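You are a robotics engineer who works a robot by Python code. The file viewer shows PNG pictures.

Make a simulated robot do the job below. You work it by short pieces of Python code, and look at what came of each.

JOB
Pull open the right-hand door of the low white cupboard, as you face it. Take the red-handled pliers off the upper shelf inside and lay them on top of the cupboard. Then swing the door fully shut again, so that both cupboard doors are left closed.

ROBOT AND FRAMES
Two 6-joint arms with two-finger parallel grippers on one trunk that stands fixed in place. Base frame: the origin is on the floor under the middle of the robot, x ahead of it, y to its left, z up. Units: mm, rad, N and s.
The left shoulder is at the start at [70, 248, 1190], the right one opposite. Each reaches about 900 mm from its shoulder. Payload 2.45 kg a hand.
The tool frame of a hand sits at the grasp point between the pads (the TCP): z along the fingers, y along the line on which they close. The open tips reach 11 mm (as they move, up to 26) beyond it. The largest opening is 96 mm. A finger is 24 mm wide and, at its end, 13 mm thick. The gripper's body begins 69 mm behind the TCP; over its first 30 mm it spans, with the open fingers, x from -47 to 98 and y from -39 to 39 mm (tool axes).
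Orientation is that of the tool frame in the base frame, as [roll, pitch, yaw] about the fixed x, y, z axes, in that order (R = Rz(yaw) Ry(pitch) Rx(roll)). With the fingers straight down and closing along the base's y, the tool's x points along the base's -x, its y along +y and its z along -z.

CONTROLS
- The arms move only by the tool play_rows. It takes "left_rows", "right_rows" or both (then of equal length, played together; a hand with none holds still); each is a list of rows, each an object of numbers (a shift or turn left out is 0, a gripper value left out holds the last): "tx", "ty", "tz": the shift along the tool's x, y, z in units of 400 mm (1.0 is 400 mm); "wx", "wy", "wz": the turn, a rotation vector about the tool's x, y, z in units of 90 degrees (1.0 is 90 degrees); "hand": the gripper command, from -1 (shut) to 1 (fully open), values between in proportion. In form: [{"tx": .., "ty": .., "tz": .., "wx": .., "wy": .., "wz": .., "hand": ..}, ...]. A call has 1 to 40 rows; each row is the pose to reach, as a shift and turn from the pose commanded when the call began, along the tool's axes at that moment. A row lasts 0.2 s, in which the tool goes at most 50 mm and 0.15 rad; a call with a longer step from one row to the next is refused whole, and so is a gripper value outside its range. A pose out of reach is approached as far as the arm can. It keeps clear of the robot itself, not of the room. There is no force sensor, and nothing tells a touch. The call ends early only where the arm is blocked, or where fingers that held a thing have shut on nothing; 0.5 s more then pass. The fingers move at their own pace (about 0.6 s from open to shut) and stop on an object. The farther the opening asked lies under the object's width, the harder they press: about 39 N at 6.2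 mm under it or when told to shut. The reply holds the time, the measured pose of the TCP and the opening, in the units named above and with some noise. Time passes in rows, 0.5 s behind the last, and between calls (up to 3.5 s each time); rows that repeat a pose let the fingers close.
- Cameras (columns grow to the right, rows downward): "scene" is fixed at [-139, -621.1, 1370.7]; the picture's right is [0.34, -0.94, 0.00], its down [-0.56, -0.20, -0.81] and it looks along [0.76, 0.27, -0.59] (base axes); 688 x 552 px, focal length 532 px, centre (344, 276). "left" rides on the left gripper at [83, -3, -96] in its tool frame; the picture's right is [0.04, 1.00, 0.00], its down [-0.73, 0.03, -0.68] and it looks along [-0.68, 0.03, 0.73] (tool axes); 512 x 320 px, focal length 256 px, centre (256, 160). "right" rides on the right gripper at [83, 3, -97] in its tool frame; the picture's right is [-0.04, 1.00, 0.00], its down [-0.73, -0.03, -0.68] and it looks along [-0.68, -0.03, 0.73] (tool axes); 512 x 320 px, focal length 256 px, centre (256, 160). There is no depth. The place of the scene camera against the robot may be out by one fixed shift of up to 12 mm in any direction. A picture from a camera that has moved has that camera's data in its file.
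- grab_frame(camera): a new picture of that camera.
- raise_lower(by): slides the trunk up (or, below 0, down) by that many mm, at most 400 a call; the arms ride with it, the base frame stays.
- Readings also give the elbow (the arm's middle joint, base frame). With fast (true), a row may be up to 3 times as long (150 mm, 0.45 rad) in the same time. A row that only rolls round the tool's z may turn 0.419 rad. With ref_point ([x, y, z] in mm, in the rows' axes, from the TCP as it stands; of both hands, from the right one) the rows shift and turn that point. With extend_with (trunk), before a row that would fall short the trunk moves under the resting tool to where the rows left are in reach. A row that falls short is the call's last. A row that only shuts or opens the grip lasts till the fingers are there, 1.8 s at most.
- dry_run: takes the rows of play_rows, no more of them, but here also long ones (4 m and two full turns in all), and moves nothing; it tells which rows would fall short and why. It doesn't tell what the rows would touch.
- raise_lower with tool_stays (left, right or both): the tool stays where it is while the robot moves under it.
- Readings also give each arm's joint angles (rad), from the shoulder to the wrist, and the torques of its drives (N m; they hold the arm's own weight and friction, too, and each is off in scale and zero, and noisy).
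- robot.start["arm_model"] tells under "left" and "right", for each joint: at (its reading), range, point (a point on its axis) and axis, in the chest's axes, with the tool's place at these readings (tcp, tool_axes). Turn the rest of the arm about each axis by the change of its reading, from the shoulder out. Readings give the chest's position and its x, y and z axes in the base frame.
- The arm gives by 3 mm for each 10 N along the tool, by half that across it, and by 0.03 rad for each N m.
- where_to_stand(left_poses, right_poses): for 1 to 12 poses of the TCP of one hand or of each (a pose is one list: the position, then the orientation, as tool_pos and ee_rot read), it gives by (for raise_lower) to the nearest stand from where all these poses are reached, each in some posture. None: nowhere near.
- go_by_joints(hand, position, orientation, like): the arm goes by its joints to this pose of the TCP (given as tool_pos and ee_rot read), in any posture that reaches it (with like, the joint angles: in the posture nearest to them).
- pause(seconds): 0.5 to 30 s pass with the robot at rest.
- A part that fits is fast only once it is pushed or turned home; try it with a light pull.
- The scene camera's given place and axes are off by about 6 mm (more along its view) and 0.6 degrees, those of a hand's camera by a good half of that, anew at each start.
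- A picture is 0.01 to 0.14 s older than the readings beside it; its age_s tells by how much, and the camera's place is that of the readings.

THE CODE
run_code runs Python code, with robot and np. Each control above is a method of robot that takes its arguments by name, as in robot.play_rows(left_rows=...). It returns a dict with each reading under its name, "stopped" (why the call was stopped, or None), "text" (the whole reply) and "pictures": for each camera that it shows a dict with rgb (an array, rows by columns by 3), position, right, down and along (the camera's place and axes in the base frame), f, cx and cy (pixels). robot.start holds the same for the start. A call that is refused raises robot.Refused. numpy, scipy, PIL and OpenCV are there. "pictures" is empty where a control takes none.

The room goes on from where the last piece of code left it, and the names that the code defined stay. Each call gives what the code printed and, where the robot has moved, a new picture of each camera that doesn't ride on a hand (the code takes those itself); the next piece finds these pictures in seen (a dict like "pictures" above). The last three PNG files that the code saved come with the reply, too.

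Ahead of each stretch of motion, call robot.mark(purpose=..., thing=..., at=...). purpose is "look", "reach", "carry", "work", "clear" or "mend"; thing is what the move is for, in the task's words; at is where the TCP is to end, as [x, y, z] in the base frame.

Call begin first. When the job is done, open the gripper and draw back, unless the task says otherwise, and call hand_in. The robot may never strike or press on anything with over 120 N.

Request:
begin()

```text
The code runs in /workdir/runs/start0.
time_s: 0.0
left_tool_pos: [563.1, 248.0, 1039.3]
left_ee_rot: [3.139, -0.002, 3.141]
left_finger_gap: 96.0
left_joint angles: [2.459, 0.002, 0.0, 1.74, -0.002, -0.717, 0.0]
left_joint torques: [20.49, -0.48, 2.44, -9.15, 0.05, 0.02, -0.07]
left_elbow: [331.0, 249.4, 1462.5]
right_tool_pos: [426.1, -485.1, 1078.7]
right_ee_rot: [3.14, -0.003, -3.141]
right_finger_gap: 95.9
right_joint angles: [2.969, 0.981, 0.0, 1.97, -1.082, -1.189, 0.356]
right_joint torques: [12.15, -13.73, -1.13, -4.88, -0.12, 0.09, 0.2]
right_elbow: [138.0, -557.8, 1389.9]
trunk travel left (down, up): [-674.0, 166.0]
chest position: [4.0, -0.6, 1188.7]
chest axes: [[1.0, 0.0002, -0.0033], [-0.0002, 1.0, 0.0014], [0.0033, -0.0014, 1.0]]
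at 0 s; pictures: scene
```

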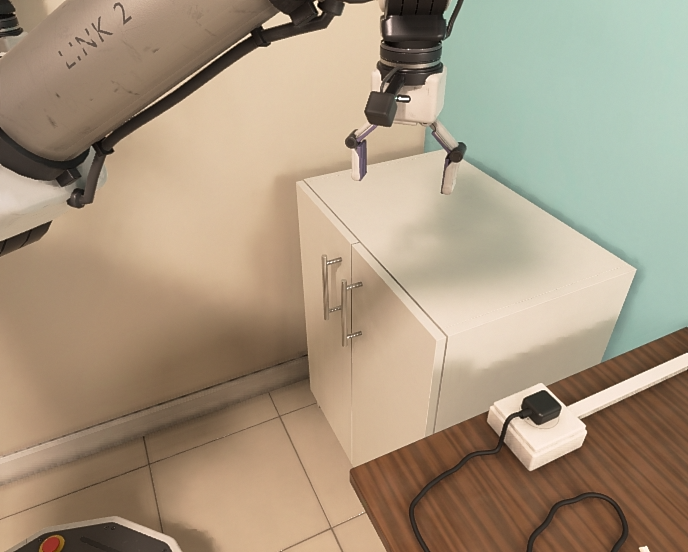

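```python
from PIL import Image
import json
s=robot.start
print(s.keys())
print(s['arm_model'])
P={}
for c in ['scene','left','right']:
    r=robot.grab_frame(camera=c)
    p=r['pictures'][c]; P[c]=p
    print(c,{k:v for k,v in p.items() if k!='rgb'})
    im=Image.fromarray(p['rgb']); im=im.resize((im.width*2,im.height*2),Image.LANCZOS); im.save(c+'.png')
print(r['text'])
```

```text
dict_keys(['stopped', 'text', 'time_s', 'left_tool_pos', 'left_ee_rot', 'left_finger_gap', 'left_joint angles', 'left_joint torques', 'left_elbow', 'right_tool_pos', 'right_ee_rot', 'right_finger_gap', 'right_joint angles', 'right_joint torques', 'right_elbow', 'trunk travel left (down, up)', 'chest position', 'chest axes', 'pictures', 'arm_model'])
{'left': {'at': [2.45882, 0.0014, 0.0, 1.73957, -0.00105, -0.71698, -0.00017], 'range': [[-1.15192, 2.96706], [-0.40143, 2.56563], [0.0, 0.0], [0.03491, 2.51327], [-2.86234, 2.86234], [-2.00713, 2.00713], [-3.00197, 3.00197]], 'point': [[66.1, 177.6, 0.2], [66.1, 249.9, 0.1], [136.9, 250.2, 87.8], [326.3, 250.8, 273.0], [415.4, 250.8, 218.8], [555.4, 250.5, 60.1], [555.7, 250.4, 5.1]], 'axis': [[0.0, -1.0, 0.0014], [-0.7779, 0.0009, 0.6284], [0.0, 0.0, 0.0], [-0.0009, 1.0, -0.0025], [-0.6614, 0.0013, 0.75], [0.0002, -1.0, 0.0019], [-0.0057, 0.0019, 1.0]], 'slides': [False, False, False, False, False, False, False], 'tcp': [556.6, 250.1, -146.5], 'tool_axes': [[-1.0, 0.0, -0.0057], [0.0, 1.0, -0.0019], [0.0057, -0.0019, -1.0]]}, 'right': {'at': [2.96811, 0.98157, 0.0, 1.96978, -1.08123, -1.1877, 0.35517], 'range': [[-1.15192, 2.96706], [-0.40143, 2.56563], [0.0, 0.0], [0.03491, 2.51327], [-2.86234, 2.86234], [-2.00713, 2.00713], [-3.00197, 3.00197]], 'point': [[66.1, -174.3, 0.7], [66.1, -246.6, 0.8], [76.7, -340.2, 62.7], [132.0, -558.7, 201.8],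 [233.3, -550.3, 178.7], [417.8, -482.1, 100.5], [418.1, -482.2, 45.5]], 'axis': [[0.0, -1.0, 0.0014], [0.9856, -0.0002, -0.1694], [0.0, 0.0, 0.0], [0.1408, 0.5568, 0.8186], [0.8716, 0.3225, -0.3693], [0.3482, -0.9374, 0.0034], [0.0057, -0.0015, -1.0]], 'slides': [False, False, False, False, False, False, False], 'tcp': [419.0, -482.4, -106.1], 'tool_axes': [[-1.0, -0.0005, -0.0057], [-0.0004, 1.0, -0.0015], [0.0057, -0.0015, -1.0]]}}
scene {'position': array([-139. , -621.1, 1370.7]), 'right': array([ 0.3387, -0.9409,  0.    ]), 'down': array([-0.5582, -0.2009, -0.805 ]), 'along': array([ 0.7574,  0.2726, -0.5933]), 'f': 531.7, 'cx': 344.0, 'cy': 276.0, 'age_s': 0.126}
left {'position': array([ 480.9,  244.8, 1136.8]), 'right': array([-0.0397,  0.9992,  0.001 ]), 'down': array([0.7343, 0.0286, 0.6782]), 'along': array([ 0.6776,  0.0277, -0.7349]), 'f': 256.5, 'cx': 256.0, 'cy': 160.0, 'age_s': 0.121}
right {'position': array([ 342.1, -482.6, 1175.9]), 'right': array([0.0412, 0.9991, 0.0026]), 'down': array([ 0.7342, -0.0319,  0.6783]), 'along': array([ 0.6778, -0.0261, -0.7348]), 'f': 256.5, 'cx': 256.0, 'cy': 160.0, 'age_s': 0.116}
taken
at 0 s; pictures: scene.png, left.png, right.png
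```

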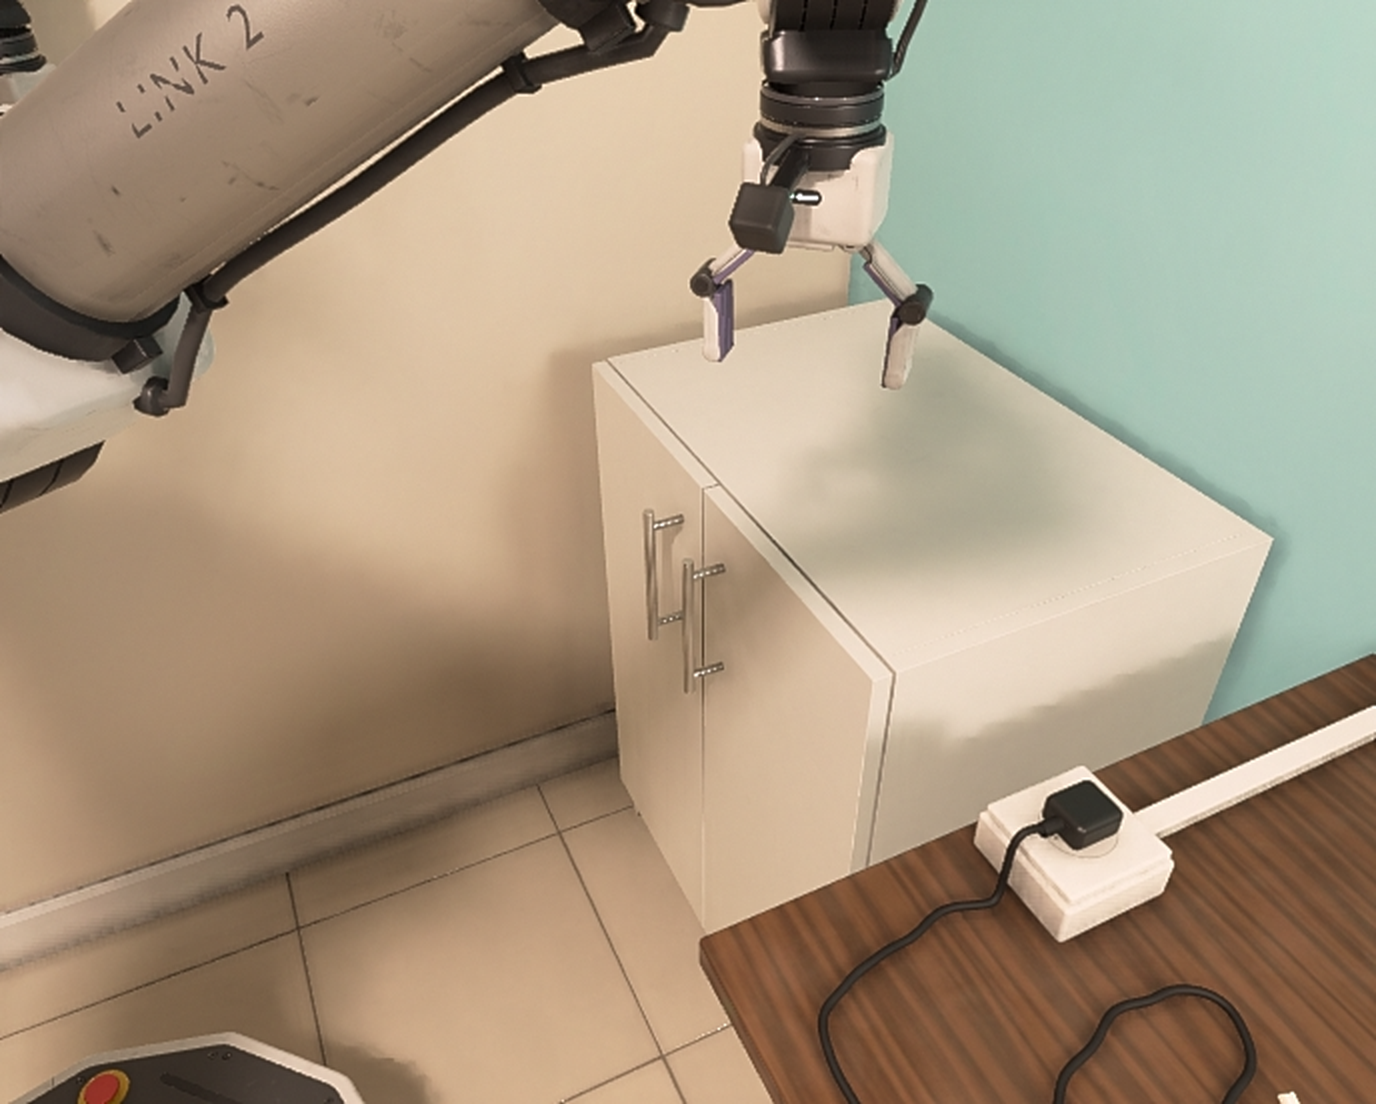

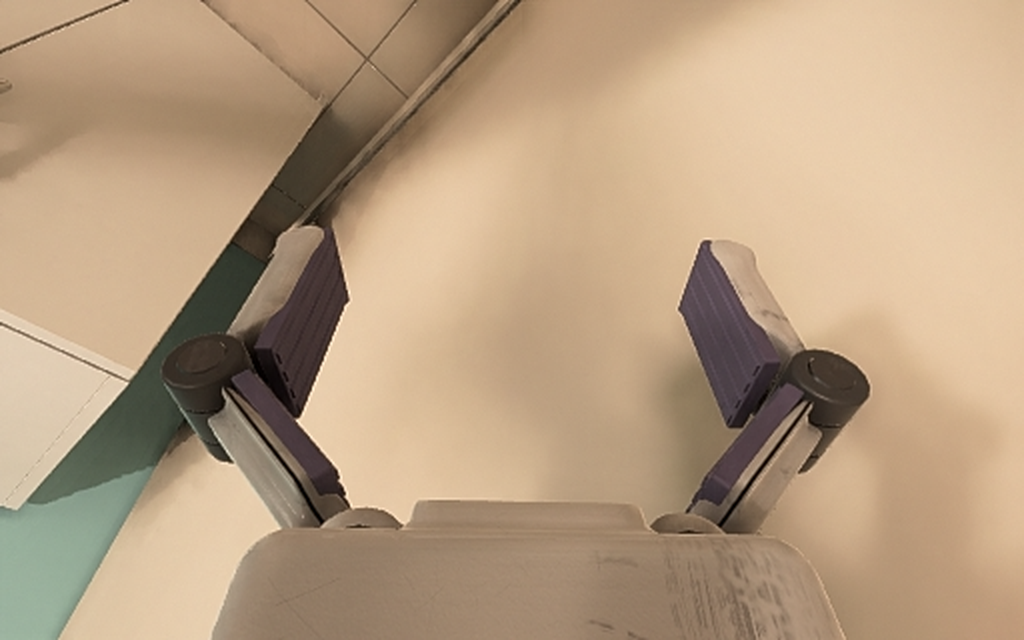

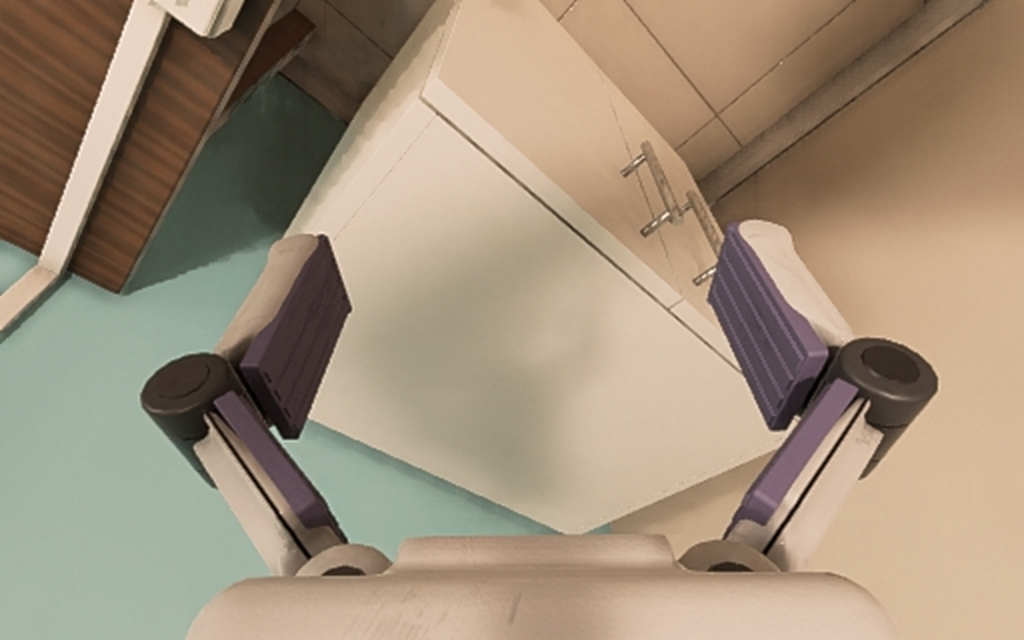

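```python
def ray(p,u,v):
    d=p['along']+p['right']*(u-p['cx'])/p['f']+p['down']*(v-p['cy'])/p['f']
    return np.array(p['position'],float),d/np.linalg.norm(d)
def tri(obs):
    A=np.zeros((3,3));b=np.zeros(3);rs=[]
    for p,u,v in obs:
        o,d=ray(p,u,v);M=np.eye(3)-np.outer(d,d);A+=M;b+=M@o;rs.append((o,M))
    x=np.linalg.solve(A,b)
    return x,[float(np.linalg.norm(M@(x-o))) for o,M in rs]
def onz(p,u,v,z):
    o,d=ray(p,u,v);return o+d*(z-o[2])/d[2]
def proj(p,X):
    d=np.array(X,float)-p['position'];z=d@p['along']
    return np.array([p['cx']+p['f']*(d@p['right'])/z,p['cy']+p['f']*(d@p['down'])/z])
def crop(p,box,k,name):
    im=Image.fromarray(p['rgb']).crop(box);im=im.resize((im.width*k,im.height*k),Image.BICUBIC);im.save(name)
np.set_printoptions(precision=3,suppress=True)
S,L,R=P['scene'],P['left'],P['right']
def h(p,u,v):return (p,u/2,v/2)
for n,o in {'body FR':[h(S,893,672),h(R,421,97)],'door FR':[h(S,875,681),h(R,432,76)],'split back':[h(S,719,485),h(R,668,309)],'split front':[h(S,703,488),h(R,683,299)],
 'FL body':[h(S,609,360),h(L,128,382)],'FL door':[h(S,594,363),h(L,136,372)],
 'Rh top post door':[h(S,723,568),h(R,644,232)],'Rh bot post door':[h(S,722,667),h(R,624,173)],'Rh top':[h(S,688,561),h(R,678,221)],'Rh bot':[h(S,689,691),h(R,645,143)]}.items():
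    print(n,*tri(o))
crop(S,(300,230,390,360),8,'a.png');crop(R,(290,55,380,165),8,'b.png')
print('floor',onz(S,621/2,778/2,0),onz(S,637/2,815/2,0))
```

```text
body FR [ 468.096 -557.435  818.461] [9.550715143495244, 9.55071514349504]
door FR [ 454.368 -547.232  818.743] [8.756420872045934, 8.756420872045824]
split back [ 641.892 -364.579  843.17 ] [5.511169181471077, 5.511169181471048]
split front [ 627.933 -354.509  846.352] [4.9770269144269275, 4.97702691442689]
FL body [ 911.098 -139.721  795.484] [9.441245157265794, 9.441245157266053]
FL door [ 896.988 -125.93   794.881] [10.392732584797589, 10.39273258479742]
Rh top post door [ 606.878 -379.207  776.604] [7.532733133455963, 7.532733133456139]
Rh bot post door [ 616.222 -376.292  644.088] [8.924225025404894, 8.924225025404885]
Rh top [ 584.363 -354.884  794.611] [5.779513731385671, 5.779513731385591]
Rh bot [ 589.447 -352.105  627.433] [7.61198329780104, 7.611983297801017]
floor [ 968.178 -102.53     0.   ] [ 904.261 -157.441    0.   ]
at 0 s; pictures: a.png, b.png
```

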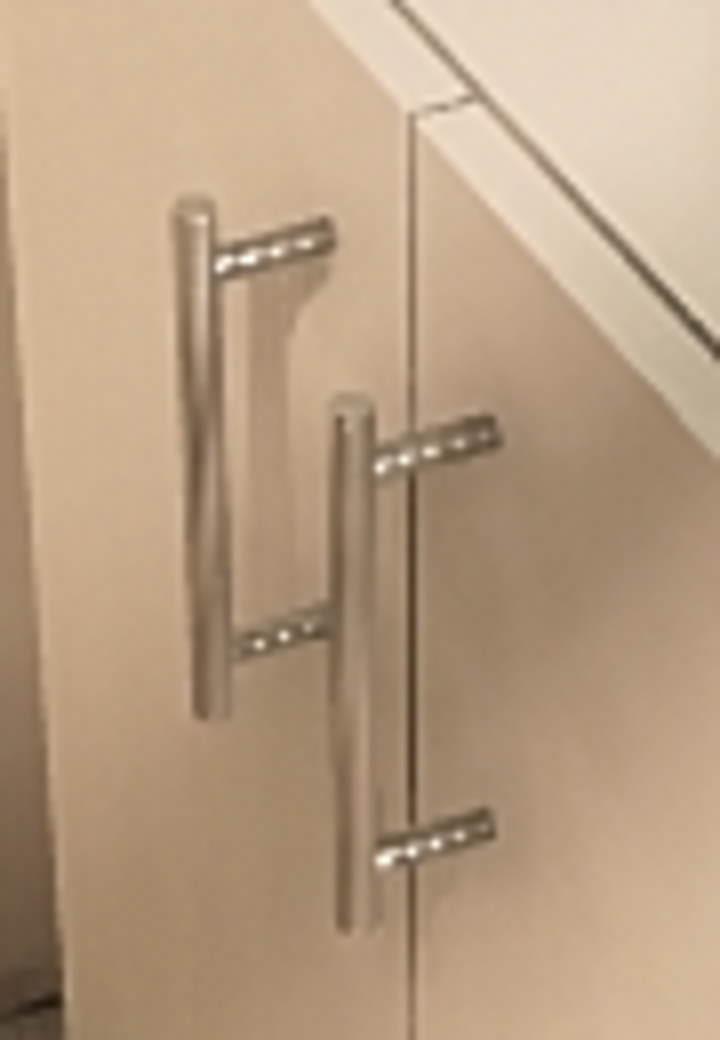

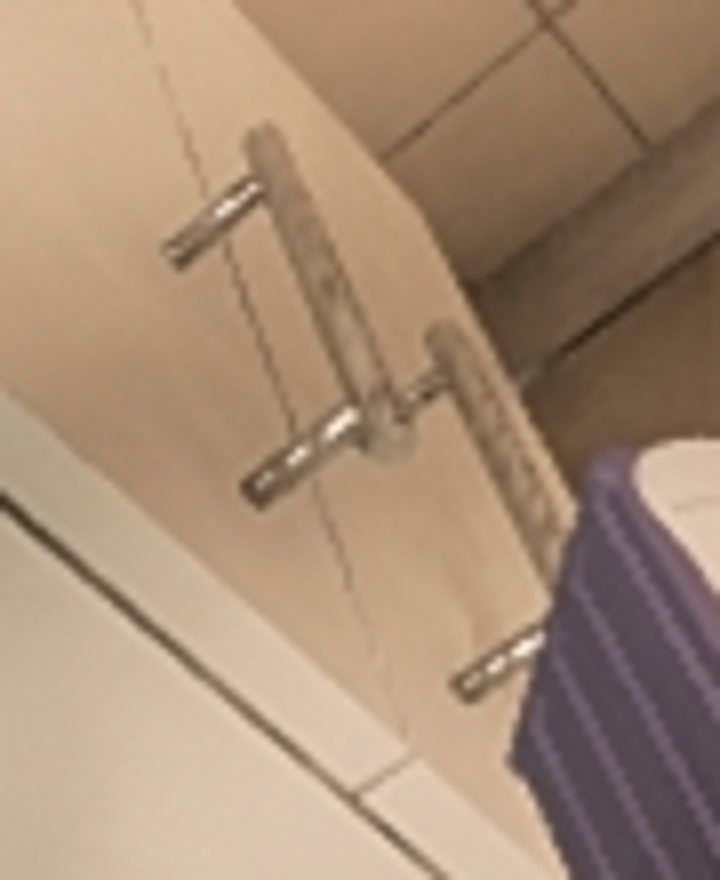

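```python
from PIL import ImageDraw
def tiles(items,name,r=14,k=10,cols=4):
    n=len(items);W=2*r*k;rows=(n+cols-1)//cols
    out=Image.new('RGB',(W*cols,W*rows))
    for i,(p,u,v) in enumerate(items):
        u0,v0=int(round(u))-r,int(round(v))-r
        a=np.array(Image.fromarray(p['rgb']).crop((u0,v0,u0+2*r,v0+2*r))).astype(float)
        lo,hi=np.percentile(a,1),np.percentile(a,99.5);a=np.clip((a-lo)/(hi-lo+1)*230+15,0,255).astype(np.uint8)
        im=Image.fromarray(a).resize((W,W),Image.BICUBIC)
        d=ImageDraw.Draw(im);x,y=(u-u0)*k,(v-v0)*k
        d.ellipse((x-3,y-3,x+3,y+3),outline=(0,0,255));d.text((3,3),f'{i}: {u:.1f},{v:.1f}',fill=(255,0,0));d.rectangle((0,0,W-1,W-1),outline=(0,0,0))
        out.paste(im,((i%cols)*W,(i//cols)*W))
    out.save(name)
def avg(c,n=6):
    ps=[robot.grab_frame(camera=c)['pictures'][c] for _ in range(n)]
    p=dict(ps[0]);p['rgb']=np.mean([q['rgb'].astype(float) for q in ps],0).round().astype(np.uint8)
    for k in ['position','right','down','along']:p[k]=np.mean([q[k] for q in ps],0)
    return p
S,L,R=avg('scene'),avg('left'),avg('right')
tiles([h(S,893,672),h(S,875,681),h(S,719,485),h(S,703,488),h(S,609,360),h(S,594,363),h(S,1273,540),h(S,621,778),h(S,700,940),h(S,893,386),h(S,716,359),h(S,637,812)],'a.png')
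tiles([h(R,421,97),h(R,432,76),h(R,668,309),h(R,683,299),h(R,575,535),h(R,120,294),h(L,128,382),h(L,136,372),h(L,15,510),h(L,327,106),h(R,686,162),h(R,280,72)],'b.png')
```

```text
at 0 s; pictures: a.png, b.png
```

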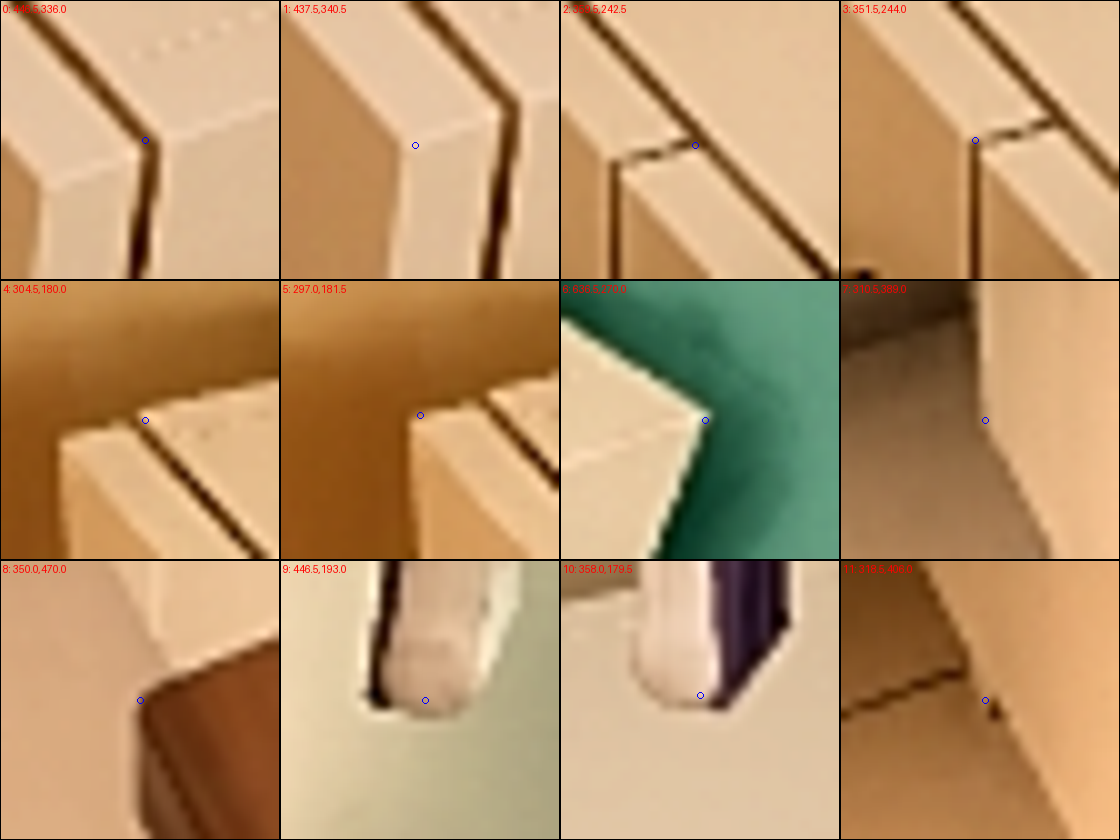

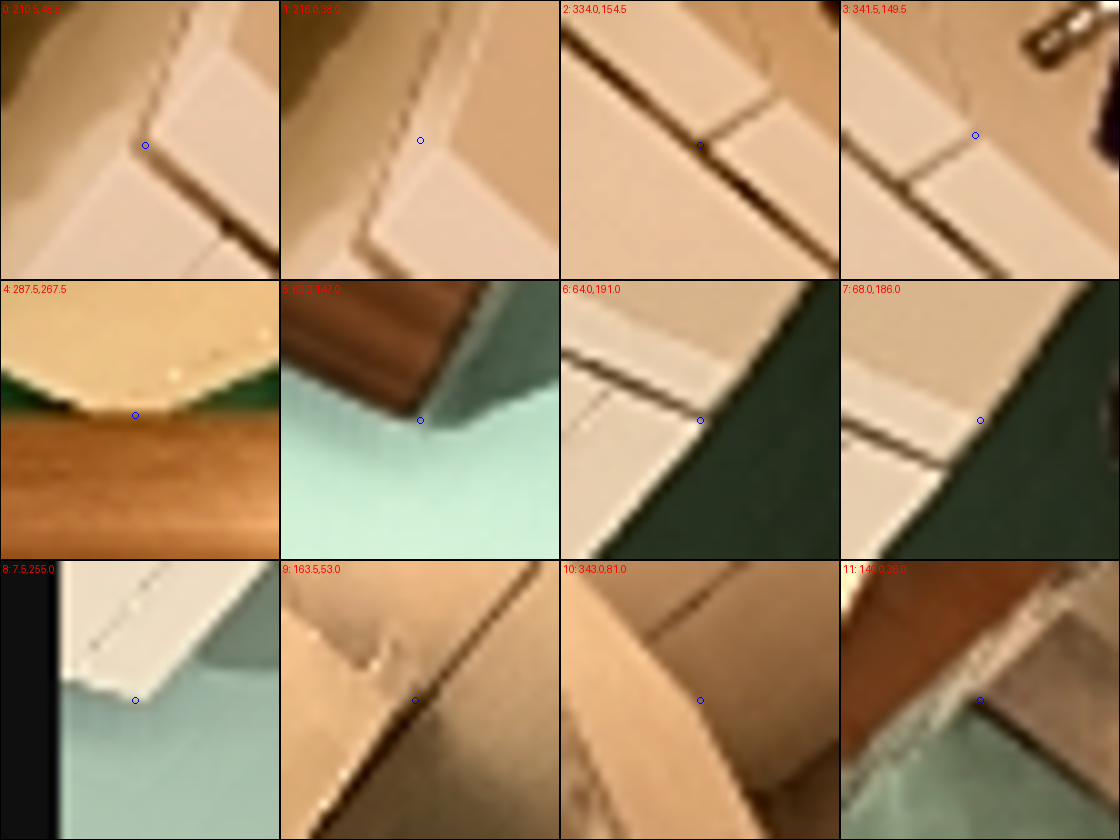

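```python
from scipy.optimize import least_squares
from scipy.spatial.transform import Rotation as Rot
def adj(p,d):
    q=dict(p);Rr=Rot.from_rotvec(d[3:6]).as_matrix();q['position']=p['position']+d[:3]
    for k in ['right','down','along']:q[k]=Rr@p[k]
    return q
names=['x0','y0','yaw','W','t','D','H','zb','e','s','zt','zl','pt','pl']
g0=np.array([650,-350,0.76,300,19,400,820,20,35,35,780,610,765,630.])
def cub(g,a,n,z):
    A=np.array([np.cos(g[2]),np.sin(g[2]),0]);N=np.array([-np.sin(g[2]),np.cos(g[2]),0])
    return np.array([g[0],g[1],z])+a*A+n*N
def pts(g):
    x0,y0,yaw,W,t,D,H,zb,e,s,zt,zl,pt,pl=g
    return dict(bFR=cub(g,-W,-t,H),dFR=cub(g,-W+1,0,H-1),sb=cub(g,0,-t,H-1),sf=cub(g,0,0,H-1),bFL=cub(g,W,-t,H),dFL=cub(g,W-1,0,H-1),BR=cub(g,-W,-D,H),BL=cub(g,W,-D,H),dFLb=cub(g,W-1,0,zb),
      Rt=cub(g,-e,s,zt),Rb=cub(g,-e,s,zl),Rpt=cub(g,-e,0,pt),Rpb=cub(g,-e,0,pl),Lt=cub(g,e,s,zt),Lb=cub(g,e,s,zl),Lpt=cub(g,e,0,pt))
obs=[(0,'bFR',447.1,336.2),(0,'dFR',436.2,340.5),(0,'sb',359.7,242.2),(0,'sf',351.6,244.3),(0,'bFL',303.8,179.8),(0,'dFL',296,182.1),(0,'BR',637,269.3),(0,'dFLb',310.6,389),
(0,'Rt',300+353/8,230+405/8),(0,'Rb',300+357/8,230+927/8),(0,'Rpt',300+495/8,230+431/8),(0,'Rpb',300+490/8,230+825/8),(0,'Lt',300+194/8,230+208/8),(0,'Lb',300+213/8,230+712/8),(0,'Lpt',300+330/8,230+234/8),
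(2,'bFR',209.8,48.4),(2,'dFR',218.6,38.3),(2,'sb',334,155),(2,'sf',341.7,149.6),(2,'dFLb',343,81.3),(2,'Rt',290+387/8,55+435/8),(2,'Rb',290+262/8,55+142/8),(2,'Rpt',290+255/8,55+493/8),(2,'Rpb',290+173/8,55+256/8),(2,'Lb',290+442/8,55+337/8),(2,'Lpt',290+463/8,55+690/8),(2,'BL',286.8,269.6),
(1,'bFL',64.6,191.1),(1,'dFL',68.3,185.9),(1,'BL',7.8,255.3),(1,'dFLb',163,52.5)]
floor=[[(0,559/2,834/2),(2,717/2,116/2),(1,368/2,59/2)],[(0,539/2,786/2),(2,742/2,146/2),(1,408/2,97/2)]]
cams=[S,L,R]
def projk(p,X,k):
    d=np.array(X,float)-p['position'];z=d@p['along'];x,y=(d@p['right'])/z,(d@p['down'])/z;m=1+k*(x*x+y*y)
    return np.array([p['cx']+p['f']*x*m,p['cy']+p['f']*y*m])
def res(x,usek):
    g=x[:14];cs=[adj(c,x[14+6*i:20+6*i]) for i,c in enumerate(cams)];Q=pts(g);r=[];ks=x[36:39]*usek
    for i,n,u,v in obs:r+=list((projk(cs[i],Q[n],ks[i])-[u,v])/0.6)
    for j,f in enumerate(floor):
        for i,u,v in f:r+=list((projk(cs[i],[x[32+2*j],x[33+2*j],0],ks[i])-[u,v])/0.8)
    for i,(sp,sr) in enumerate([(8,.008),(3,.005),(3,.005)]):
        r+=list(x[14+6*i:17+6*i]/sp)+list(x[17+6*i:20+6*i]/sr)
    r+=list(x[36:39]/0.05)
    return np.array(r)
for usek in [1,0]:
    x0=np.r_[g0,np.zeros(18),800,0,850,50,0,0,0]
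    sol=least_squares(res,x0,args=(usek,),x_scale='jac');x=sol.x
    sd=np.sqrt(np.diag(np.linalg.inv(sol.jac.T@sol.jac)))
    print(sol.cost,{n:(round(v,3),round(e,3)) for n,v,e in zip(names,x,sd)});print(x[14:32].reshape(3,6),x[32:]);print(sol.fun.round(1))
g=x[:14];S2,L2,R2=[adj(c,x[14+6*i:20+6*i]) for i,c in enumerate(cams)];dS=x[14:20].copy()
for X in [[426.1-12,-485.1+48,1078.7-11],[426.1-12,-485.1-48,1078.7-11]]:print(proj(S,X),proj(S2,X))
```

```text
11.887261602127897 {'x0': (np.float64(671.164), np.float64(2.733)), 'y0': (np.float64(-329.292), np.float64(2.718)), 'yaw': (np.float64(0.785), np.float64(0.003)), 'W': (np.float64(299.948), np.float64(1.422)), 't': (np.float64(19.307), np.float64(0.628)), 'D': (np.float64(423.946), np.float64(3.238)), 'H': (np.float64(797.545), np.float64(2.177)), 'zb': (np.float64(81.373), np.float64(4.514)), 'e': (np.float64(47.231), np.float64(0.55)), 's': (np.float64(37.592), np.float64(0.643)), 'zt': (np.float64(751.388), np.float64(2.369)), 'zl': (np.float64(583.395), np.float64(2.631)), 'pt': (np.float64(732.209), np.float64(2.346)), 'pl': (np.float64(603.497), np.float64(2.859))}
[[ -7.265   4.459 -13.981   0.01    0.002   0.002]
 [ -0.349  -1.401   1.151  -0.001  -0.002   0.   ]
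 [  1.37    0.774   1.699  -0.006   0.003   0.   ]] [811.759 -39.093 887.135  35.191  -0.001  -0.003   0.017]
[ 0.1  0.3 -0.2 -0.5  0.6 -0.4 -0.8 -0.  -0.6  0.1 -0.  -0.1  0.1  0.4
 -0.5  0.2 -0.   0.9  0.4 -0.4 -0.2  0.3 -0.2  0.1  0.2  0.1  0.2 -0.3
  0.1  0.  -0.1  0.2 -0.2  0.   0.2 -0.4  1.2 -0.6 -0.9  0.   1.   1.1
 -0.3 -0.5 -1.1  0.3 -0.3  0.3  0.2 -0.6 -0.1  0.5 -0.3 -0.5 -0.  -0.3
 -0.4  0.2  0.2  0.1  0.   0.8  0.6 -0.9  0.2 -0.4  0.1 -0.8 -0.   0.1
 -0.1  0.1  0.1 -0.1 -0.9  0.6 -1.7  1.2  0.2  0.3 -0.1 -0.5  0.4 -0.2
 -0.3  0.   0.5  0.3  0.6 -1.3  0.5  0.  -0.  -0.1  0.3]
12.519768979843686 {'x0': (np.float64(671.162), np.float64(2.665)), 'y0': (np.float64(-330.138), np.float64(2.586)), 'yaw': (np.float64(0.785), np.float64(0.003)), 'W': (np.float64(299.958), np.float64(1.299)), 't': (np.float64(19.305), np.float64(0.627)), 'D': (np.float64(423.957), np.float64(2.195)), 'H': (np.float64(797.453), np.float64(2.131)), 'zb': (np.float64(80.698), np.float64(4.34)), 'e': (np.float64(47.238), np.float64(0.544)), 's': (np.float64(37.625), np.float64(0.639)), 'zt': (np.float64(751.322), np.float64(2.336)), 'zl': (np.float64(583.168), np.float64(2.612)), 'pt': (np.float64(732.123), np.float64(2.32)), 'pl': (np.float64(603.332), np.float64(2.839))}
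[[ -7.296   3.577 -13.516   0.01    0.002   0.002]
 [ -1.053  -1.083   1.904  -0.002  -0.002  -0.001]
 [  2.079   0.58    0.766  -0.008   0.002  -0.   ]] [811.038 -39.791 886.406  34.482   0.      0.      0.   ]
[ 0.1  0.3 -0.2 -0.5  0.6 -0.4 -0.7  0.  -0.5  0.1 -0.  -0.1  0.1  0.3
 -0.4  0.2 -0.   0.9  0.4 -0.4 -0.2  0.3 -0.2  0.1  0.2  0.1  0.3 -0.3
  0.1 -0.  -0.2  0.3 -0.3  0.1  0.3 -0.4  1.3 -0.6 -0.9  0.2  1.   1.1
 -0.3 -0.4 -1.   0.2 -0.2  0.3  0.2 -0.6 -0.1  0.5 -0.3 -0.9  0.  -0.3
 -0.3  0.2 -0.   0.3  0.2  0.8  0.5 -0.9  0.1 -0.1  0.2 -1.  -0.1  0.1
 -0.2  0.4  0.1 -0.2 -0.9  0.4 -1.7  1.2  0.3  0.3 -0.4 -0.4  0.6 -0.3
 -0.3 -0.2  0.7  0.2  0.3 -1.5  0.5 -0.1  0.   0.   0. ]
[355.644 192.587] [363.923 180.969]
[433.262 205.55 ] [442.373 192.89 ]
at 0 s; pictures: none, as the robot has not moved
```

```python
A=np.array([np.cos(g[2]),np.sin(g[2]),0]);N=np.array([-np.sin(g[2]),np.cos(g[2]),0]);Z=np.array([0,0,1.]);O=np.array([g[0],g[1],0])
def toc(X):X=np.array(X,float)-O;return np.array([X@A,X@N,X[2]])
def frc(a,n,z):return O+a*A+n*N+z*Z
for z in [700,720,740,760,780,800,850]:
    print(z,toc(onz(S2,350,470,z)),toc(onz(S2,687,327.5,z)),toc(onz(S2,388,551,z)),'|',toc(onz(R2,60,146.5,z)),toc(onz(R2,136,0,z)))
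for z in [150,200,250,300,350]:
    print(z,[ (onz(S2,u,v,z).round(),toc(onz(S2,u,v,z)).round()) for u,v in [(117,517),(176,539),(55,525)]])
AM=robot.start['arm_model']
def fk(q,side='right',chest=None,full=False):
    m=AM[side];Rr=np.eye(3);t=np.zeros(3);ps=[]
    for i in range(7):
        p=np.array(m['point'][i]);ax=np.array(m['axis'][i]);ps.append(Rr@p+t)
        if np.linalg.norm(ax)<.5:continue
        Ri=Rot.from_rotvec(ax/np.linalg.norm(ax)*(q[i]-m['at'][i])).as_matrix()
        t=t+Rr@(p-Ri@p);Rr=Rr@Ri
    pos=Rr@np.array(m['tcp'])+t;Rt=Rr@np.array(m['tool_axes']).T
    C=np.array(robot.start['chest axes']).T;c=np.array(robot.start['chest position'] if chest is None else chest,float)
    if full:return C@pos+c,C@Rt,[C@p+c for p in ps]
    return C@pos+c,C@Rt
q0=np.array(robot.start['right_joint angles']);print(fk(q0,full=True))
idx=[0,1,3,4,5,6];rng=np.array(AM['right']['range'])
def ik(pos,Rt,qi,dz=0,side='right',lim=True):
    ch=np.array(robot.start['chest position'])+[0,0,dz]
    def f(v):
        q=np.zeros(7);q[idx]=v;p,Rr=fk(q,side,ch)
        return np.r_[(p-pos)/200,Rot.from_matrix(Rr@Rt.T).as_rotvec()]
    lo,hi=rng[idx,0],rng[idx,1]
    s=least_squares(f,np.clip(np.array(qi)[idx],lo+1e-3,hi-1e-3),bounds=(lo,hi),max_nfev=60)
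    q=np.zeros(7);q[idx]=s.x;return q,np.linalg.norm(s.fun)
```

```text
700 [-386.128  187.641  700.   ] [-385.572 -495.229  700.   ] [-506.998  193.949  700.   ] | [-421.18 -490.4   700.  ] [-421.655  -74.51   700.   ]
720 [-398.154  193.333  720.   ] [-397.616 -468.755  720.   ] [-515.346  199.449  720.   ] | [-417.716 -464.631  720.   ] [-418.171  -66.191  720.   ]
740 [-410.181  199.025  740.   ] [-409.659 -442.281  740.   ] [-523.694  204.949  740.   ] | [-414.252 -438.863  740.   ] [-414.688  -57.872  740.   ]
760 [-422.207  204.718  760.   ] [-421.702 -415.807  760.   ] [-532.043  210.449  760.   ] | [-410.789 -413.094  760.   ] [-411.204  -49.553  760.   ]
780 [-434.234  210.41   780.   ] [-433.746 -389.333  780.   ] [-540.391  215.949  780.   ] | [-407.325 -387.325  780.   ] [-407.721  -41.235  780.   ]
800 [-446.26   216.102  800.   ] [-445.789 -362.86   800.   ] [-548.739  221.45   800.   ] | [-403.862 -361.556  800.   ] [-404.237  -32.916  800.   ]
850 [-476.327  230.332  850.   ] [-475.898 -296.675  850.   ] [-569.609  235.2    850.   ] | [-395.202 -297.134  850.   ] [-395.528  -12.119  850.   ]
150 [(array([305., 134., 150.]), array([ 69., 587., 150.])), (array([307., -30., 150.]), array([-45., 470., 150.])), (array([240., 259., 150.]), array([111., 721., 150.]))]
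200 [(array([286., 103., 200.]), array([ 34., 578., 200.])), (array([289., -54., 200.]), array([-76., 466., 200.])), (array([224., 222., 200.]), array([ 74., 707., 200.]))]
250 [(array([268.,  71., 250.]), array([ -1., 569., 250.])), (array([270., -79., 250.]), array([-106.,  462.,  250.])), (array([208., 186., 250.]), array([ 37., 693., 250.]))]
300 [(array([249.,  40., 300.]), array([-37., 560., 300.])), (array([ 251., -103.,  300.]), array([-137.,  458.,  300.])), (array([192., 150., 300.]), array([  0., 678., 300.]))]
350 [(array([230.,   9., 350.]), array([-72., 552., 350.])), (array([ 232., -127.,  350.]), array([-167.,  454.,  350.])), (array([176., 113., 350.]), array([-37., 664., 350.]))]
(array([ 422.614, -482.965, 1080.955]), array([[-1.   , -0.   ,  0.002],
       [-0.   ,  1.   , -0.002],
       [-0.002, -0.002, -1.   ]]), [array([  70.137, -174.888, 1188.938]), array([  70.152, -247.188, 1188.937]), array([  80.929, -340.837, 1250.733]), array([ 136.63 , -559.437, 1389.517]), array([ 237.868, -550.969, 1366.167]), array([ 422.137, -482.613, 1287.559]), array([ 422.245, -482.727, 1232.558])])
at 0 s; pictures: none, as the robot has not moved
```

```python
def toolR(tilt,psi,up=True):
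    # psi: ccw turn from pointing straight into the cupboard (deg); tilt below level
    t=np.radians(tilt);f=Rot.from_euler('z',psi,degrees=True).apply(-N)
    z=f*np.cos(t)-Z*np.sin(t);x=f*np.sin(t)+Z*np.cos(t)
    if not up:x=-x
    return np.c_[x,np.cross(z,x),z]
HG=frc(-298,-9,0)
def swing(p,Rt,ang,hg=None):
    hg=HG if hg is None else hg
    Q=Rot.from_euler('z',ang,degrees=True).as_matrix();return hg+Q@(p-hg),Q@Rt
def allik(p,Rt,dz):
    out=[]
    for s in [[2.5,.3,0,2,0,-.7,0],[2.5,.3,0,2,0,-.7,-2.5],[2.5,.3,0,2,0,.7,2.5],[2.5,.3,0,2,0,.7,-2.5],[2.5,.3,0,2,0,.7,0],[2.5,.9,0,2,2,-.7,-1],[2.5,.9,0,2,-2,-.7,1],[2.5,.9,0,2,2,.7,1],[2.5,.9,0,2,-2,.7,-1],[.5,2,0,2,0,.7,0]]:
        q,e=ik(p,Rt,s,dz)
        if e<2e-3 and all(np.abs(q-o).max()>.1 for o in out):out.append(q)
    return out
np.set_printoptions(precision=2,suppress=True,linewidth=160)
for up in [True,False]:
  for dz in [0,-150]:
    for tilt in [30,45]:
      print('up',up,'dz',dz,'tilt',tilt)
      for ang in [0,45,90]:
        p,Rt=swing(frc(-47,37.6,675),toolR(tilt,0,up),ang)
        print('  ',ang,[q[idx] for q in allik(p,Rt,dz)])
      print('   pl',[q[idx] for q in allik(frc(-150,-100,570),toolR(tilt,0,up),dz)])
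```

```text
up True dz 0 tilt 30
   0 [array([ 1.38, -0.08,  1.31, -2.24, -1.01, -0.08])]
   45 []
   90 [array([ 1.12,  0.88,  1.7 ,  1.61, -1.39, -0.45]), array([ 1.12,  0.88,  1.7 , -1.53,  1.39,  2.69]), array([ 2.31,  2.26,  1.7 , -0.6 , -0.56,  0.99])]
   pl []
up True dz 0 tilt 45
   0 [array([ 1.49, -0.03,  1.37, -2.23, -0.71, -0.13])]
   45 []
   90 [array([ 2.26,  2.15,  1.88,  1.86,  0.35, -1.42]), array([ 1.33,  0.99,  1.88, -1.43,  0.98,  2.55]), array([ 2.26,  2.15,  1.88, -1.28, -0.35,  1.73]), array([ 1.32,  0.99,  1.88,  1.71, -0.98, -0.59])]
   pl [array([ 1.02,  0.24,  0.53, -2.05, -0.34, -0.55]), array([1.02, 0.24, 0.53, 1.09, 0.34, 2.59])]
up True dz -150 tilt 30
   0 [array([ 1.78, -0.1 ,  1.75, -2.24, -1.01, -0.02])]
   45 [array([ 1.6 ,  0.29,  2.39, -0.25,  1.81,  2.92])]
   90 []
   pl [array([ 1.47,  0.28,  1.29, -2.58, -0.88, -0.09])]
up True dz -150 tilt 45
   0 [array([ 1.89, -0.04,  1.75, -2.22, -0.69, -0.14]), array([ 1.89, -0.04,  1.75,  0.93,  0.69,  3.  ])]
   45 [array([ 1.79,  0.31,  2.43, -0.17,  1.41,  2.9 ])]
   90 []
   pl [array([ 1.57,  0.33,  1.3 , -2.5 , -0.56, -0.22]), array([1.57, 0.33, 1.3 , 0.64, 0.56, 2.92])]
up False dz 0 tilt 30
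   0 [array([ 1.38, -0.08,  1.3 ,  0.9 ,  1.01, -0.08])]
   45 [array([ 1.24,  0.17,  1.92, -0.16,  1.72, -0.06])]
   90 [array([ 1.12,  0.88,  1.7 , -1.53,  1.39, -0.45]), array([ 2.31,  2.26,  1.7 , -0.6 , -0.56, -2.15]), array([ 1.12,  0.88,  1.7 ,  1.61, -1.39,  2.69]), array([2.31, 2.26, 1.7 , 2.54, 0.56, 0.99])]
   pl []
up False dz 0 tilt 45
   0 [array([ 1.49, -0.03,  1.37,  0.91,  0.71, -0.13])]
   45 [array([ 1.39,  0.18,  2.01, -0.15,  1.4 , -0.08])]
   90 [array([ 1.32,  0.99,  1.88, -1.43,  0.98, -0.59]), array([ 2.26,  2.15,  1.88, -1.28, -0.35, -1.42]), array([ 1.32,  0.99,  1.88,  1.71, -0.98,  2.55]), array([2.26, 2.15, 1.88, 1.86, 0.35, 1.73])]
   pl [array([ 1.02,  0.24,  0.53,  1.09,  0.34, -0.55]), array([ 1.02,  0.24,  0.53, -2.05, -0.34,  2.59])]
up False dz -150 tilt 30
   0 [array([ 1.78, -0.1 ,  1.75,  0.9 ,  1.01, -0.02])]
   45 [array([ 1.6 ,  0.29,  2.39, -0.25,  1.81, -0.22])]
   90 []
   pl [array([ 1.47,  0.28,  1.29,  0.56,  0.88, -0.09])]
up False dz -150 tilt 45
   0 [array([ 1.89, -0.04,  1.75,  0.93,  0.69, -0.14]), array([ 1.89, -0.04,  1.75, -2.21, -0.69,  3.  ])]
   45 [array([ 1.79,  0.31,  2.43, -0.17,  1.41, -0.24])]
   90 []
   pl [array([ 1.57,  0.33,  1.3 ,  0.64,  0.56, -0.22]), array([ 1.57,  0.33,  1.3 , -2.51, -0.56,  2.92])]
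at 0 s; pictures: none, as the robot has not moved
```

```python
for dz in [0,-60,-120]:
  for tilt in [35,45]:
    for psi in [-15,0,15]:
      q=np.array([1.5,0,0,1.4,.9,.7,0]);out=[]
      for ang in [0,15,30,45,60,75,90,100]:
        p,Rt=swing(frc(-47,37.6,680),toolR(tilt,psi,False),ang);q,e=ik(p,Rt,q,dz);out.append(np.r_[q,e])
      out=np.array(out);print(dz,tilt,psi,'J7up',out[:,6]+np.pi,'J2min %.2f J4max %.2f J6 %.2f..%.2f e %.3f'%(out[:,1].min(),out[:,3].max(),out[:,5].min(),out[:,5].max(),out[:,7].max()))
for dz in [-60,-120,-200]:
  for tilt in [35,45]:
    print(dz,tilt,[ (ik(frc(-150,-100,570),toolR(tilt,psi,False),[1.5,.3,0,1.3,.6,.6,0],dz)[0][4:]+[0,0,np.pi]) for psi in [-30,-15,0,15,30]])
```

```text
0 35 -15 J7up [2.89 3.23 3.37 3.3  3.02 2.72 2.63 2.7 ] J2min -0.15 J4max 2.05 J6 0.91..1.79 e 0.000
0 35 0 J7up [3.06 3.26 3.26 3.07 2.79 2.61 2.65 2.77] J2min -0.07 J4max 2.01 J6 0.92..1.65 e 0.000
0 35 15 J7up [3.15 3.21 3.1  2.88 2.67 2.61 2.73 2.85] J2min 0.01 J4max 1.94 J6 0.97..1.52 e 0.000
0 45 -15 J7up [2.83 3.22 3.36 3.28 2.99 2.67 2.54 2.62] J2min -0.11 J4max 2.11 J6 0.72..1.58 e 0.000
0 45 0 J7up [3.02 3.24 3.25 3.06 2.77 2.54 2.55 2.71] J2min -0.04 J4max 2.08 J6 0.71..1.44 e 0.000
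0 45 15 J7up [3.12 3.19 3.09 2.87 2.62 2.51 2.64 2.83] J2min 0.04 J4max 2.02 J6 0.75..1.31 e 0.000
-60 35 -15 J7up [2.94 3.27 3.41 3.3  2.92 2.54 2.5  2.84] J2min -0.17 J4max 2.25 J6 0.70..1.84 e 0.012
-60 35 0 J7up [3.1  3.28 3.26 3.02 2.66 2.46 2.66 3.18] J2min -0.08 J4max 2.20 J6 0.66..1.67 e 0.014
-60 35 15 J7up [3.17 3.2  3.06 2.79 2.54 2.52 2.91 3.25] J2min 0.01 J4max 2.13 J6 0.72..1.52 e 0.000
-60 45 -15 J7up [2.86 3.25 3.39 3.27 2.89 2.48 2.26 2.68] J2min -0.13 J4max 2.30 J6 0.51..1.61 e 0.102
-60 45 0 J7up [3.04 3.26 3.24 3.   2.63 2.34 2.56 3.23] J2min -0.04 J4max 2.26 J6 0.32..1.43 e 0.106
-60 45 15 J7up [3.12 3.18 3.05 2.77 2.47 2.35 3.45 3.4 ] J2min 0.04 J4max 2.20 J6 0.28..1.30 e 0.082
-120 35 -15 J7up [2.94 3.29 3.44 3.3  2.79 2.32 2.38 2.81] J2min -0.20 J4max 2.43 J6 0.79..1.85 e 0.243
-120 35 0 J7up [3.1  3.3  3.26 2.95 2.49 2.14 2.79 3.24] J2min -0.09 J4max 2.38 J6 0.63..1.69 e 0.246
-120 35 15 J7up [3.16 3.19 3.02 2.67 2.37 2.52 3.39 3.41] J2min 0.02 J4max 2.30 J6 0.35..1.47 e 0.210
-120 45 -15 J7up [2.85 3.25 3.41 3.26 2.77 2.14 2.   2.6 ] J2min -0.15 J4max 2.48 J6 0.70..1.60 e 0.343
-120 45 0 J7up [3.02 3.26 3.23 2.94 2.45 1.64 2.41 3.34] J2min -0.05 J4max 2.43 J6 0.42..1.42 e 0.350
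-120 45 15 J7up [3.1  3.16 3.   2.66 2.25 1.51 0.57 0.7 ] J2min 0.05 J4max 2.36 J6 -0.75..1.24 e 0.297
-60 35 [array([1.86, 0.84, 2.17]), array([1.21, 0.68, 2.68]), array([0.67, 0.67, 2.99]), array([0.2 , 0.7 , 3.21]), array([-0.24,  0.73,  3.37])]
-60 45 [array([1.92, 0.68, 2.17]), array([1.35, 0.51, 2.53]), array([0.73, 0.46, 2.9 ]), array([0.17, 0.48, 3.2 ]), array([-0.34,  0.52,  3.43])]
-120 35 [array([1.56, 0.81, 2.53]), array([1.07, 0.74, 2.81]), array([0.59, 0.75, 3.03]), array([0.16, 0.78, 3.17]), array([-0.26,  0.79,  3.27])]
-120 45 [array([1.69, 0.66, 2.4 ]), array([1.18, 0.56, 2.67]), array([0.65, 0.53, 2.93]), array([0.16, 0.54, 3.13]), array([-0.31,  0.55,  3.3 ])]
-200 35 [array([1.45, 0.84, 2.63]), array([1.  , 0.79, 2.84]), array([0.56, 0.8 , 2.99]), array([0.15, 0.82, 3.07]), array([-0.26,  0.8 ,  3.13])]
-200 45 [array([1.58, 0.69, 2.47]), array([1.12, 0.61, 2.68]), array([0.65, 0.58, 2.86]), array([0.2 , 0.57, 2.98]), array([-0.25,  0.54,  3.11])]
at 0 s; pictures: none, as the robot has not moved
```

```python
Rg=toolR(45,-15,False);fh=Rg[:,2]*[1,1,0];fh/=np.linalg.norm(fh)
bar=frc(-47.2,37.6,682);pg=bar-6*fh
ppre=pg-110*Rg[:,2]
qpre,e=ik(ppre,Rg,[1.5,0,0,1.4,.9,.7,0]);print(qpre,e,toc(ppre))
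handpts=np.array([[x,y,z] for x in(-12,12) for y in(-62,62) for z in (11,)]+[[0,y,-40] for y in(-75,75)]+[[x,y,z] for x in(-47,47) for y in(-39,39) for z in(-69,-130)]+[[x,y,z] for x in(70,103) for y in(-20,20) for z in(-72,-120)])
for s in np.linspace(0,1,11):
    p,Rt,ps=fk(q0+(qpre-q0)*s,full=True);hp=np.array([toc(p+Rt@x) for x in handpts])
    print(round(s,1),toc(p).round(),'min n %.0f min z %.0f'%(hp[:,1].min(),hp[:,2].min()),'wrist',toc(ps[5]).round(),'elbow',toc(ps[3]).round(),ps[3].round())
def rpy(Rt):return Rot.from_matrix(Rt).as_euler('xyz').tolist()
```

```text
[ 1.72 -0.28  0.    1.61  1.43  0.72 -0.14] 1.0508578592982299e-10 [-25.52 118.53 759.78]
0.0 [-284.   68. 1081.] min n 7 min z 1070 wrist [-284.   68. 1288.] elbow [-540.  216. 1390.] [ 137. -559. 1390.]
0.1 [-236.   79. 1071.] min n 7 min z 1052 wrist [-258.   62. 1276.] elbow [-495.  211. 1416.] [ 172. -531. 1416.]
0.2 [-183.   81. 1059.] min n 6 min z 1033 wrist [-227.   57. 1259.] elbow [-442.  205. 1432.] [ 213. -497. 1432.]
0.3 [-130.   75. 1039.] min n 4 min z 1009 wrist [-193.   57. 1235.] elbow [-384.  200. 1437.] [ 258. -460. 1437.]
0.4 [ -81.   62. 1012.] min n 4 min z 979 wrist [-156.   61. 1205.] elbow [-324.  198. 1431.] [ 302. -419. 1431.]
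0.5 [-41.  48. 977.] min n 1 min z 943 wrist [-119.   72. 1167.] elbow [-264.  199. 1413.] [ 344. -376. 1413.]
0.6 [-11.  38. 935.] min n 5 min z 902 wrist [ -83.   90. 1122.] elbow [-206.  205. 1386.] [ 381. -331. 1386.]
0.7 [  5.  36. 889.] min n 18 min z 858 wrist [ -50.  117. 1071.] elbow [-152.  218. 1349.] [ 409. -284. 1349.]
0.8 [  8.  47. 843.] min n 28 min z 815 wrist [ -22.  154. 1017.] elbow [-106.  238. 1306.] [ 428. -237. 1306.]
0.9 [ -3.  74. 798.] min n 48 min z 775 wrist [ -1. 202. 961.] elbow [ -67.  266. 1259.] [ 436. -189. 1259.]
1.0 [-26. 119. 760.] min n 87 min z 738 wrist [ 12. 260. 906.] elbow [ -37.  301. 1212.] [ 432. -143. 1212.]
at 0 s; pictures: none, as the robot has not moved
```

```python
ppre=frc(-30,138,775)
qpre,e=ik(ppre,Rg,qpre,0);print(qpre,e)
robot.mark(purpose='reach',thing='handle of the right-hand cupboard door',at=pg.round(1).tolist())
r=robot.go_by_joints(hand='right',position=ppre.tolist(),orientation=rpy(Rg),like=qpre.tolist())
print(r['text'])
def show(p,name,k=2):
    im=Image.fromarray(p['rgb']);im.resize((im.width*k,im.height*k),Image.LANCZOS).save(name)
R1=avg('right');show(R1,'r.png')
for n,X in pts(g).items():print(n,proj(R1,X)*2)
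```

```text
[ 1.77 -0.33  0.    1.69  1.43  0.71 -0.08] 4.4913181300568823e-13
time_s: 3.8
left_tool_pos: [563.4, 250.2, 1039.7]
left_ee_rot: [3.141, -0.002, 3.141]
left_finger_gap: 96.0
left_joint angles: [2.463, 0.0, 0.0, 1.742, -0.002, -0.717, 0.002]
left_joint torques: [20.84, 0.12, 2.13, -9.07, -0.06, -0.11, -0.06]
left_elbow: [329.7, 247.5, 1463.7]
right_tool_pos: [552.1, -252.5, 776.4]
right_ee_rot: [-3.136, 0.789, 2.101]
right_finger_gap: 95.9
right_joint angles: [1.775, -0.34, 0.0, 1.709, 1.428, 0.714, -0.065]
right_joint torques: [22.74, 2.31, -0.62, -2.55, -0.23, 0.98, 0.28]
right_elbow: [426.2, -124.3, 1229.6]
trunk travel left (down, up): [-674.0, 166.0]
chest position: [5.3, 1.1, 1188.4]
chest axes: [[1.0, 0.0, -0.0043], [0.0, 1.0, -0.0005], [0.0043, 0.0005, 1.0]]
bFR [203.99 365.06]
dFR [179.83 365.2 ]
sb [654.62 357.57]
sf [653.96 359.26]
bFL [1518.11  348.77]
dFL [1608.07  347.32]
BR [444.2  349.12]
BL [939.3  339.15]
dFLb [ 1413.17 -1563.25]
Rt [539.62 263.62]
Rb [ 529.63 -100.18]
Rpt [555.37 236.47]
Rpb [548.44  -5.41]
Lt [771.87 247.99]
Lb [ 753.9  -161.71]
Lpt [753.79 220.21]
at 4 s; pictures: scene, r.png
```

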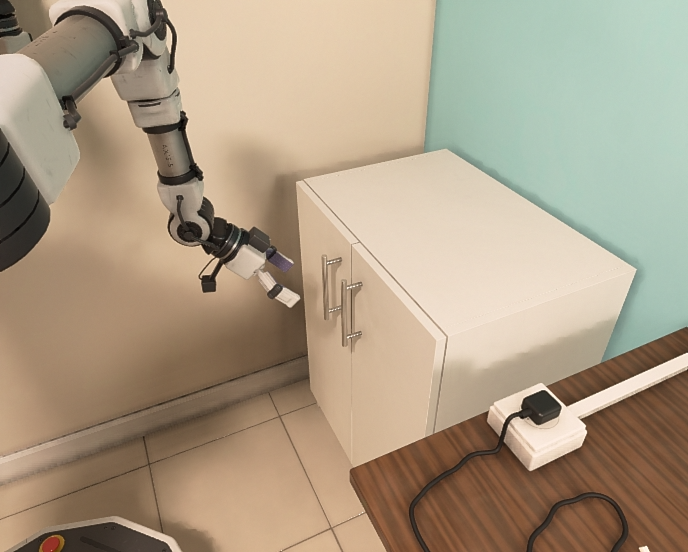

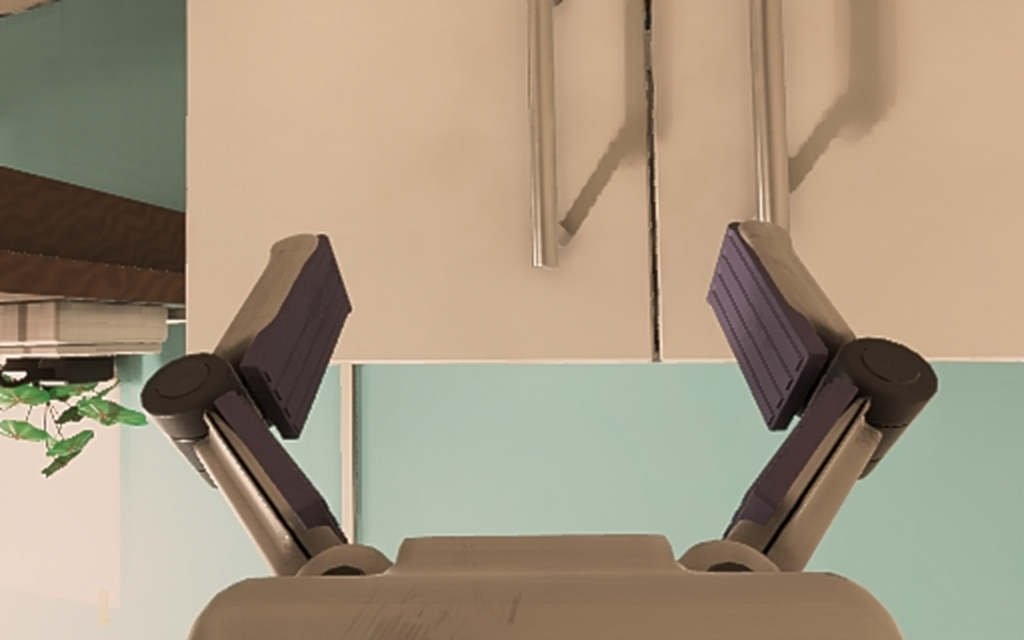

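```python
def Rof(r,side='right'):return Rot.from_euler('xyz',r[side+'_ee_rot']).as_matrix()
def Cm(p):return np.c_[p['right'],p['down'],p['along']]
def adjc(p,d):return adj(p,np.r_[Cm(p)@d[:3],Cm(p)@d[3:]])
r1=r;T1=(np.array(r['right_tool_pos']),Rof(r))
tiles([h(R1,545,266),h(R1,657,360),h(R1,562,235),h(R1,324,235),h(R1,352,309),h(R1,733,223),h(R1,707,299),h(R1,187,100),h(R1,540,20),h(R1,765,20),h(R1,648,20),(seen['scene'],446,149)],'a.png')
for X in [[11,-48,11],[-11,-48,11],[11,48,11],[-11,48,11]]:print(proj(R1,T1[0]+T1[1]@X)*2)
```

```text
[324.75 249.5 ]
[347.41 314.52]
[711.43 236.17]
[693.57 303.8 ]
at 4 s; pictures: a.png
```

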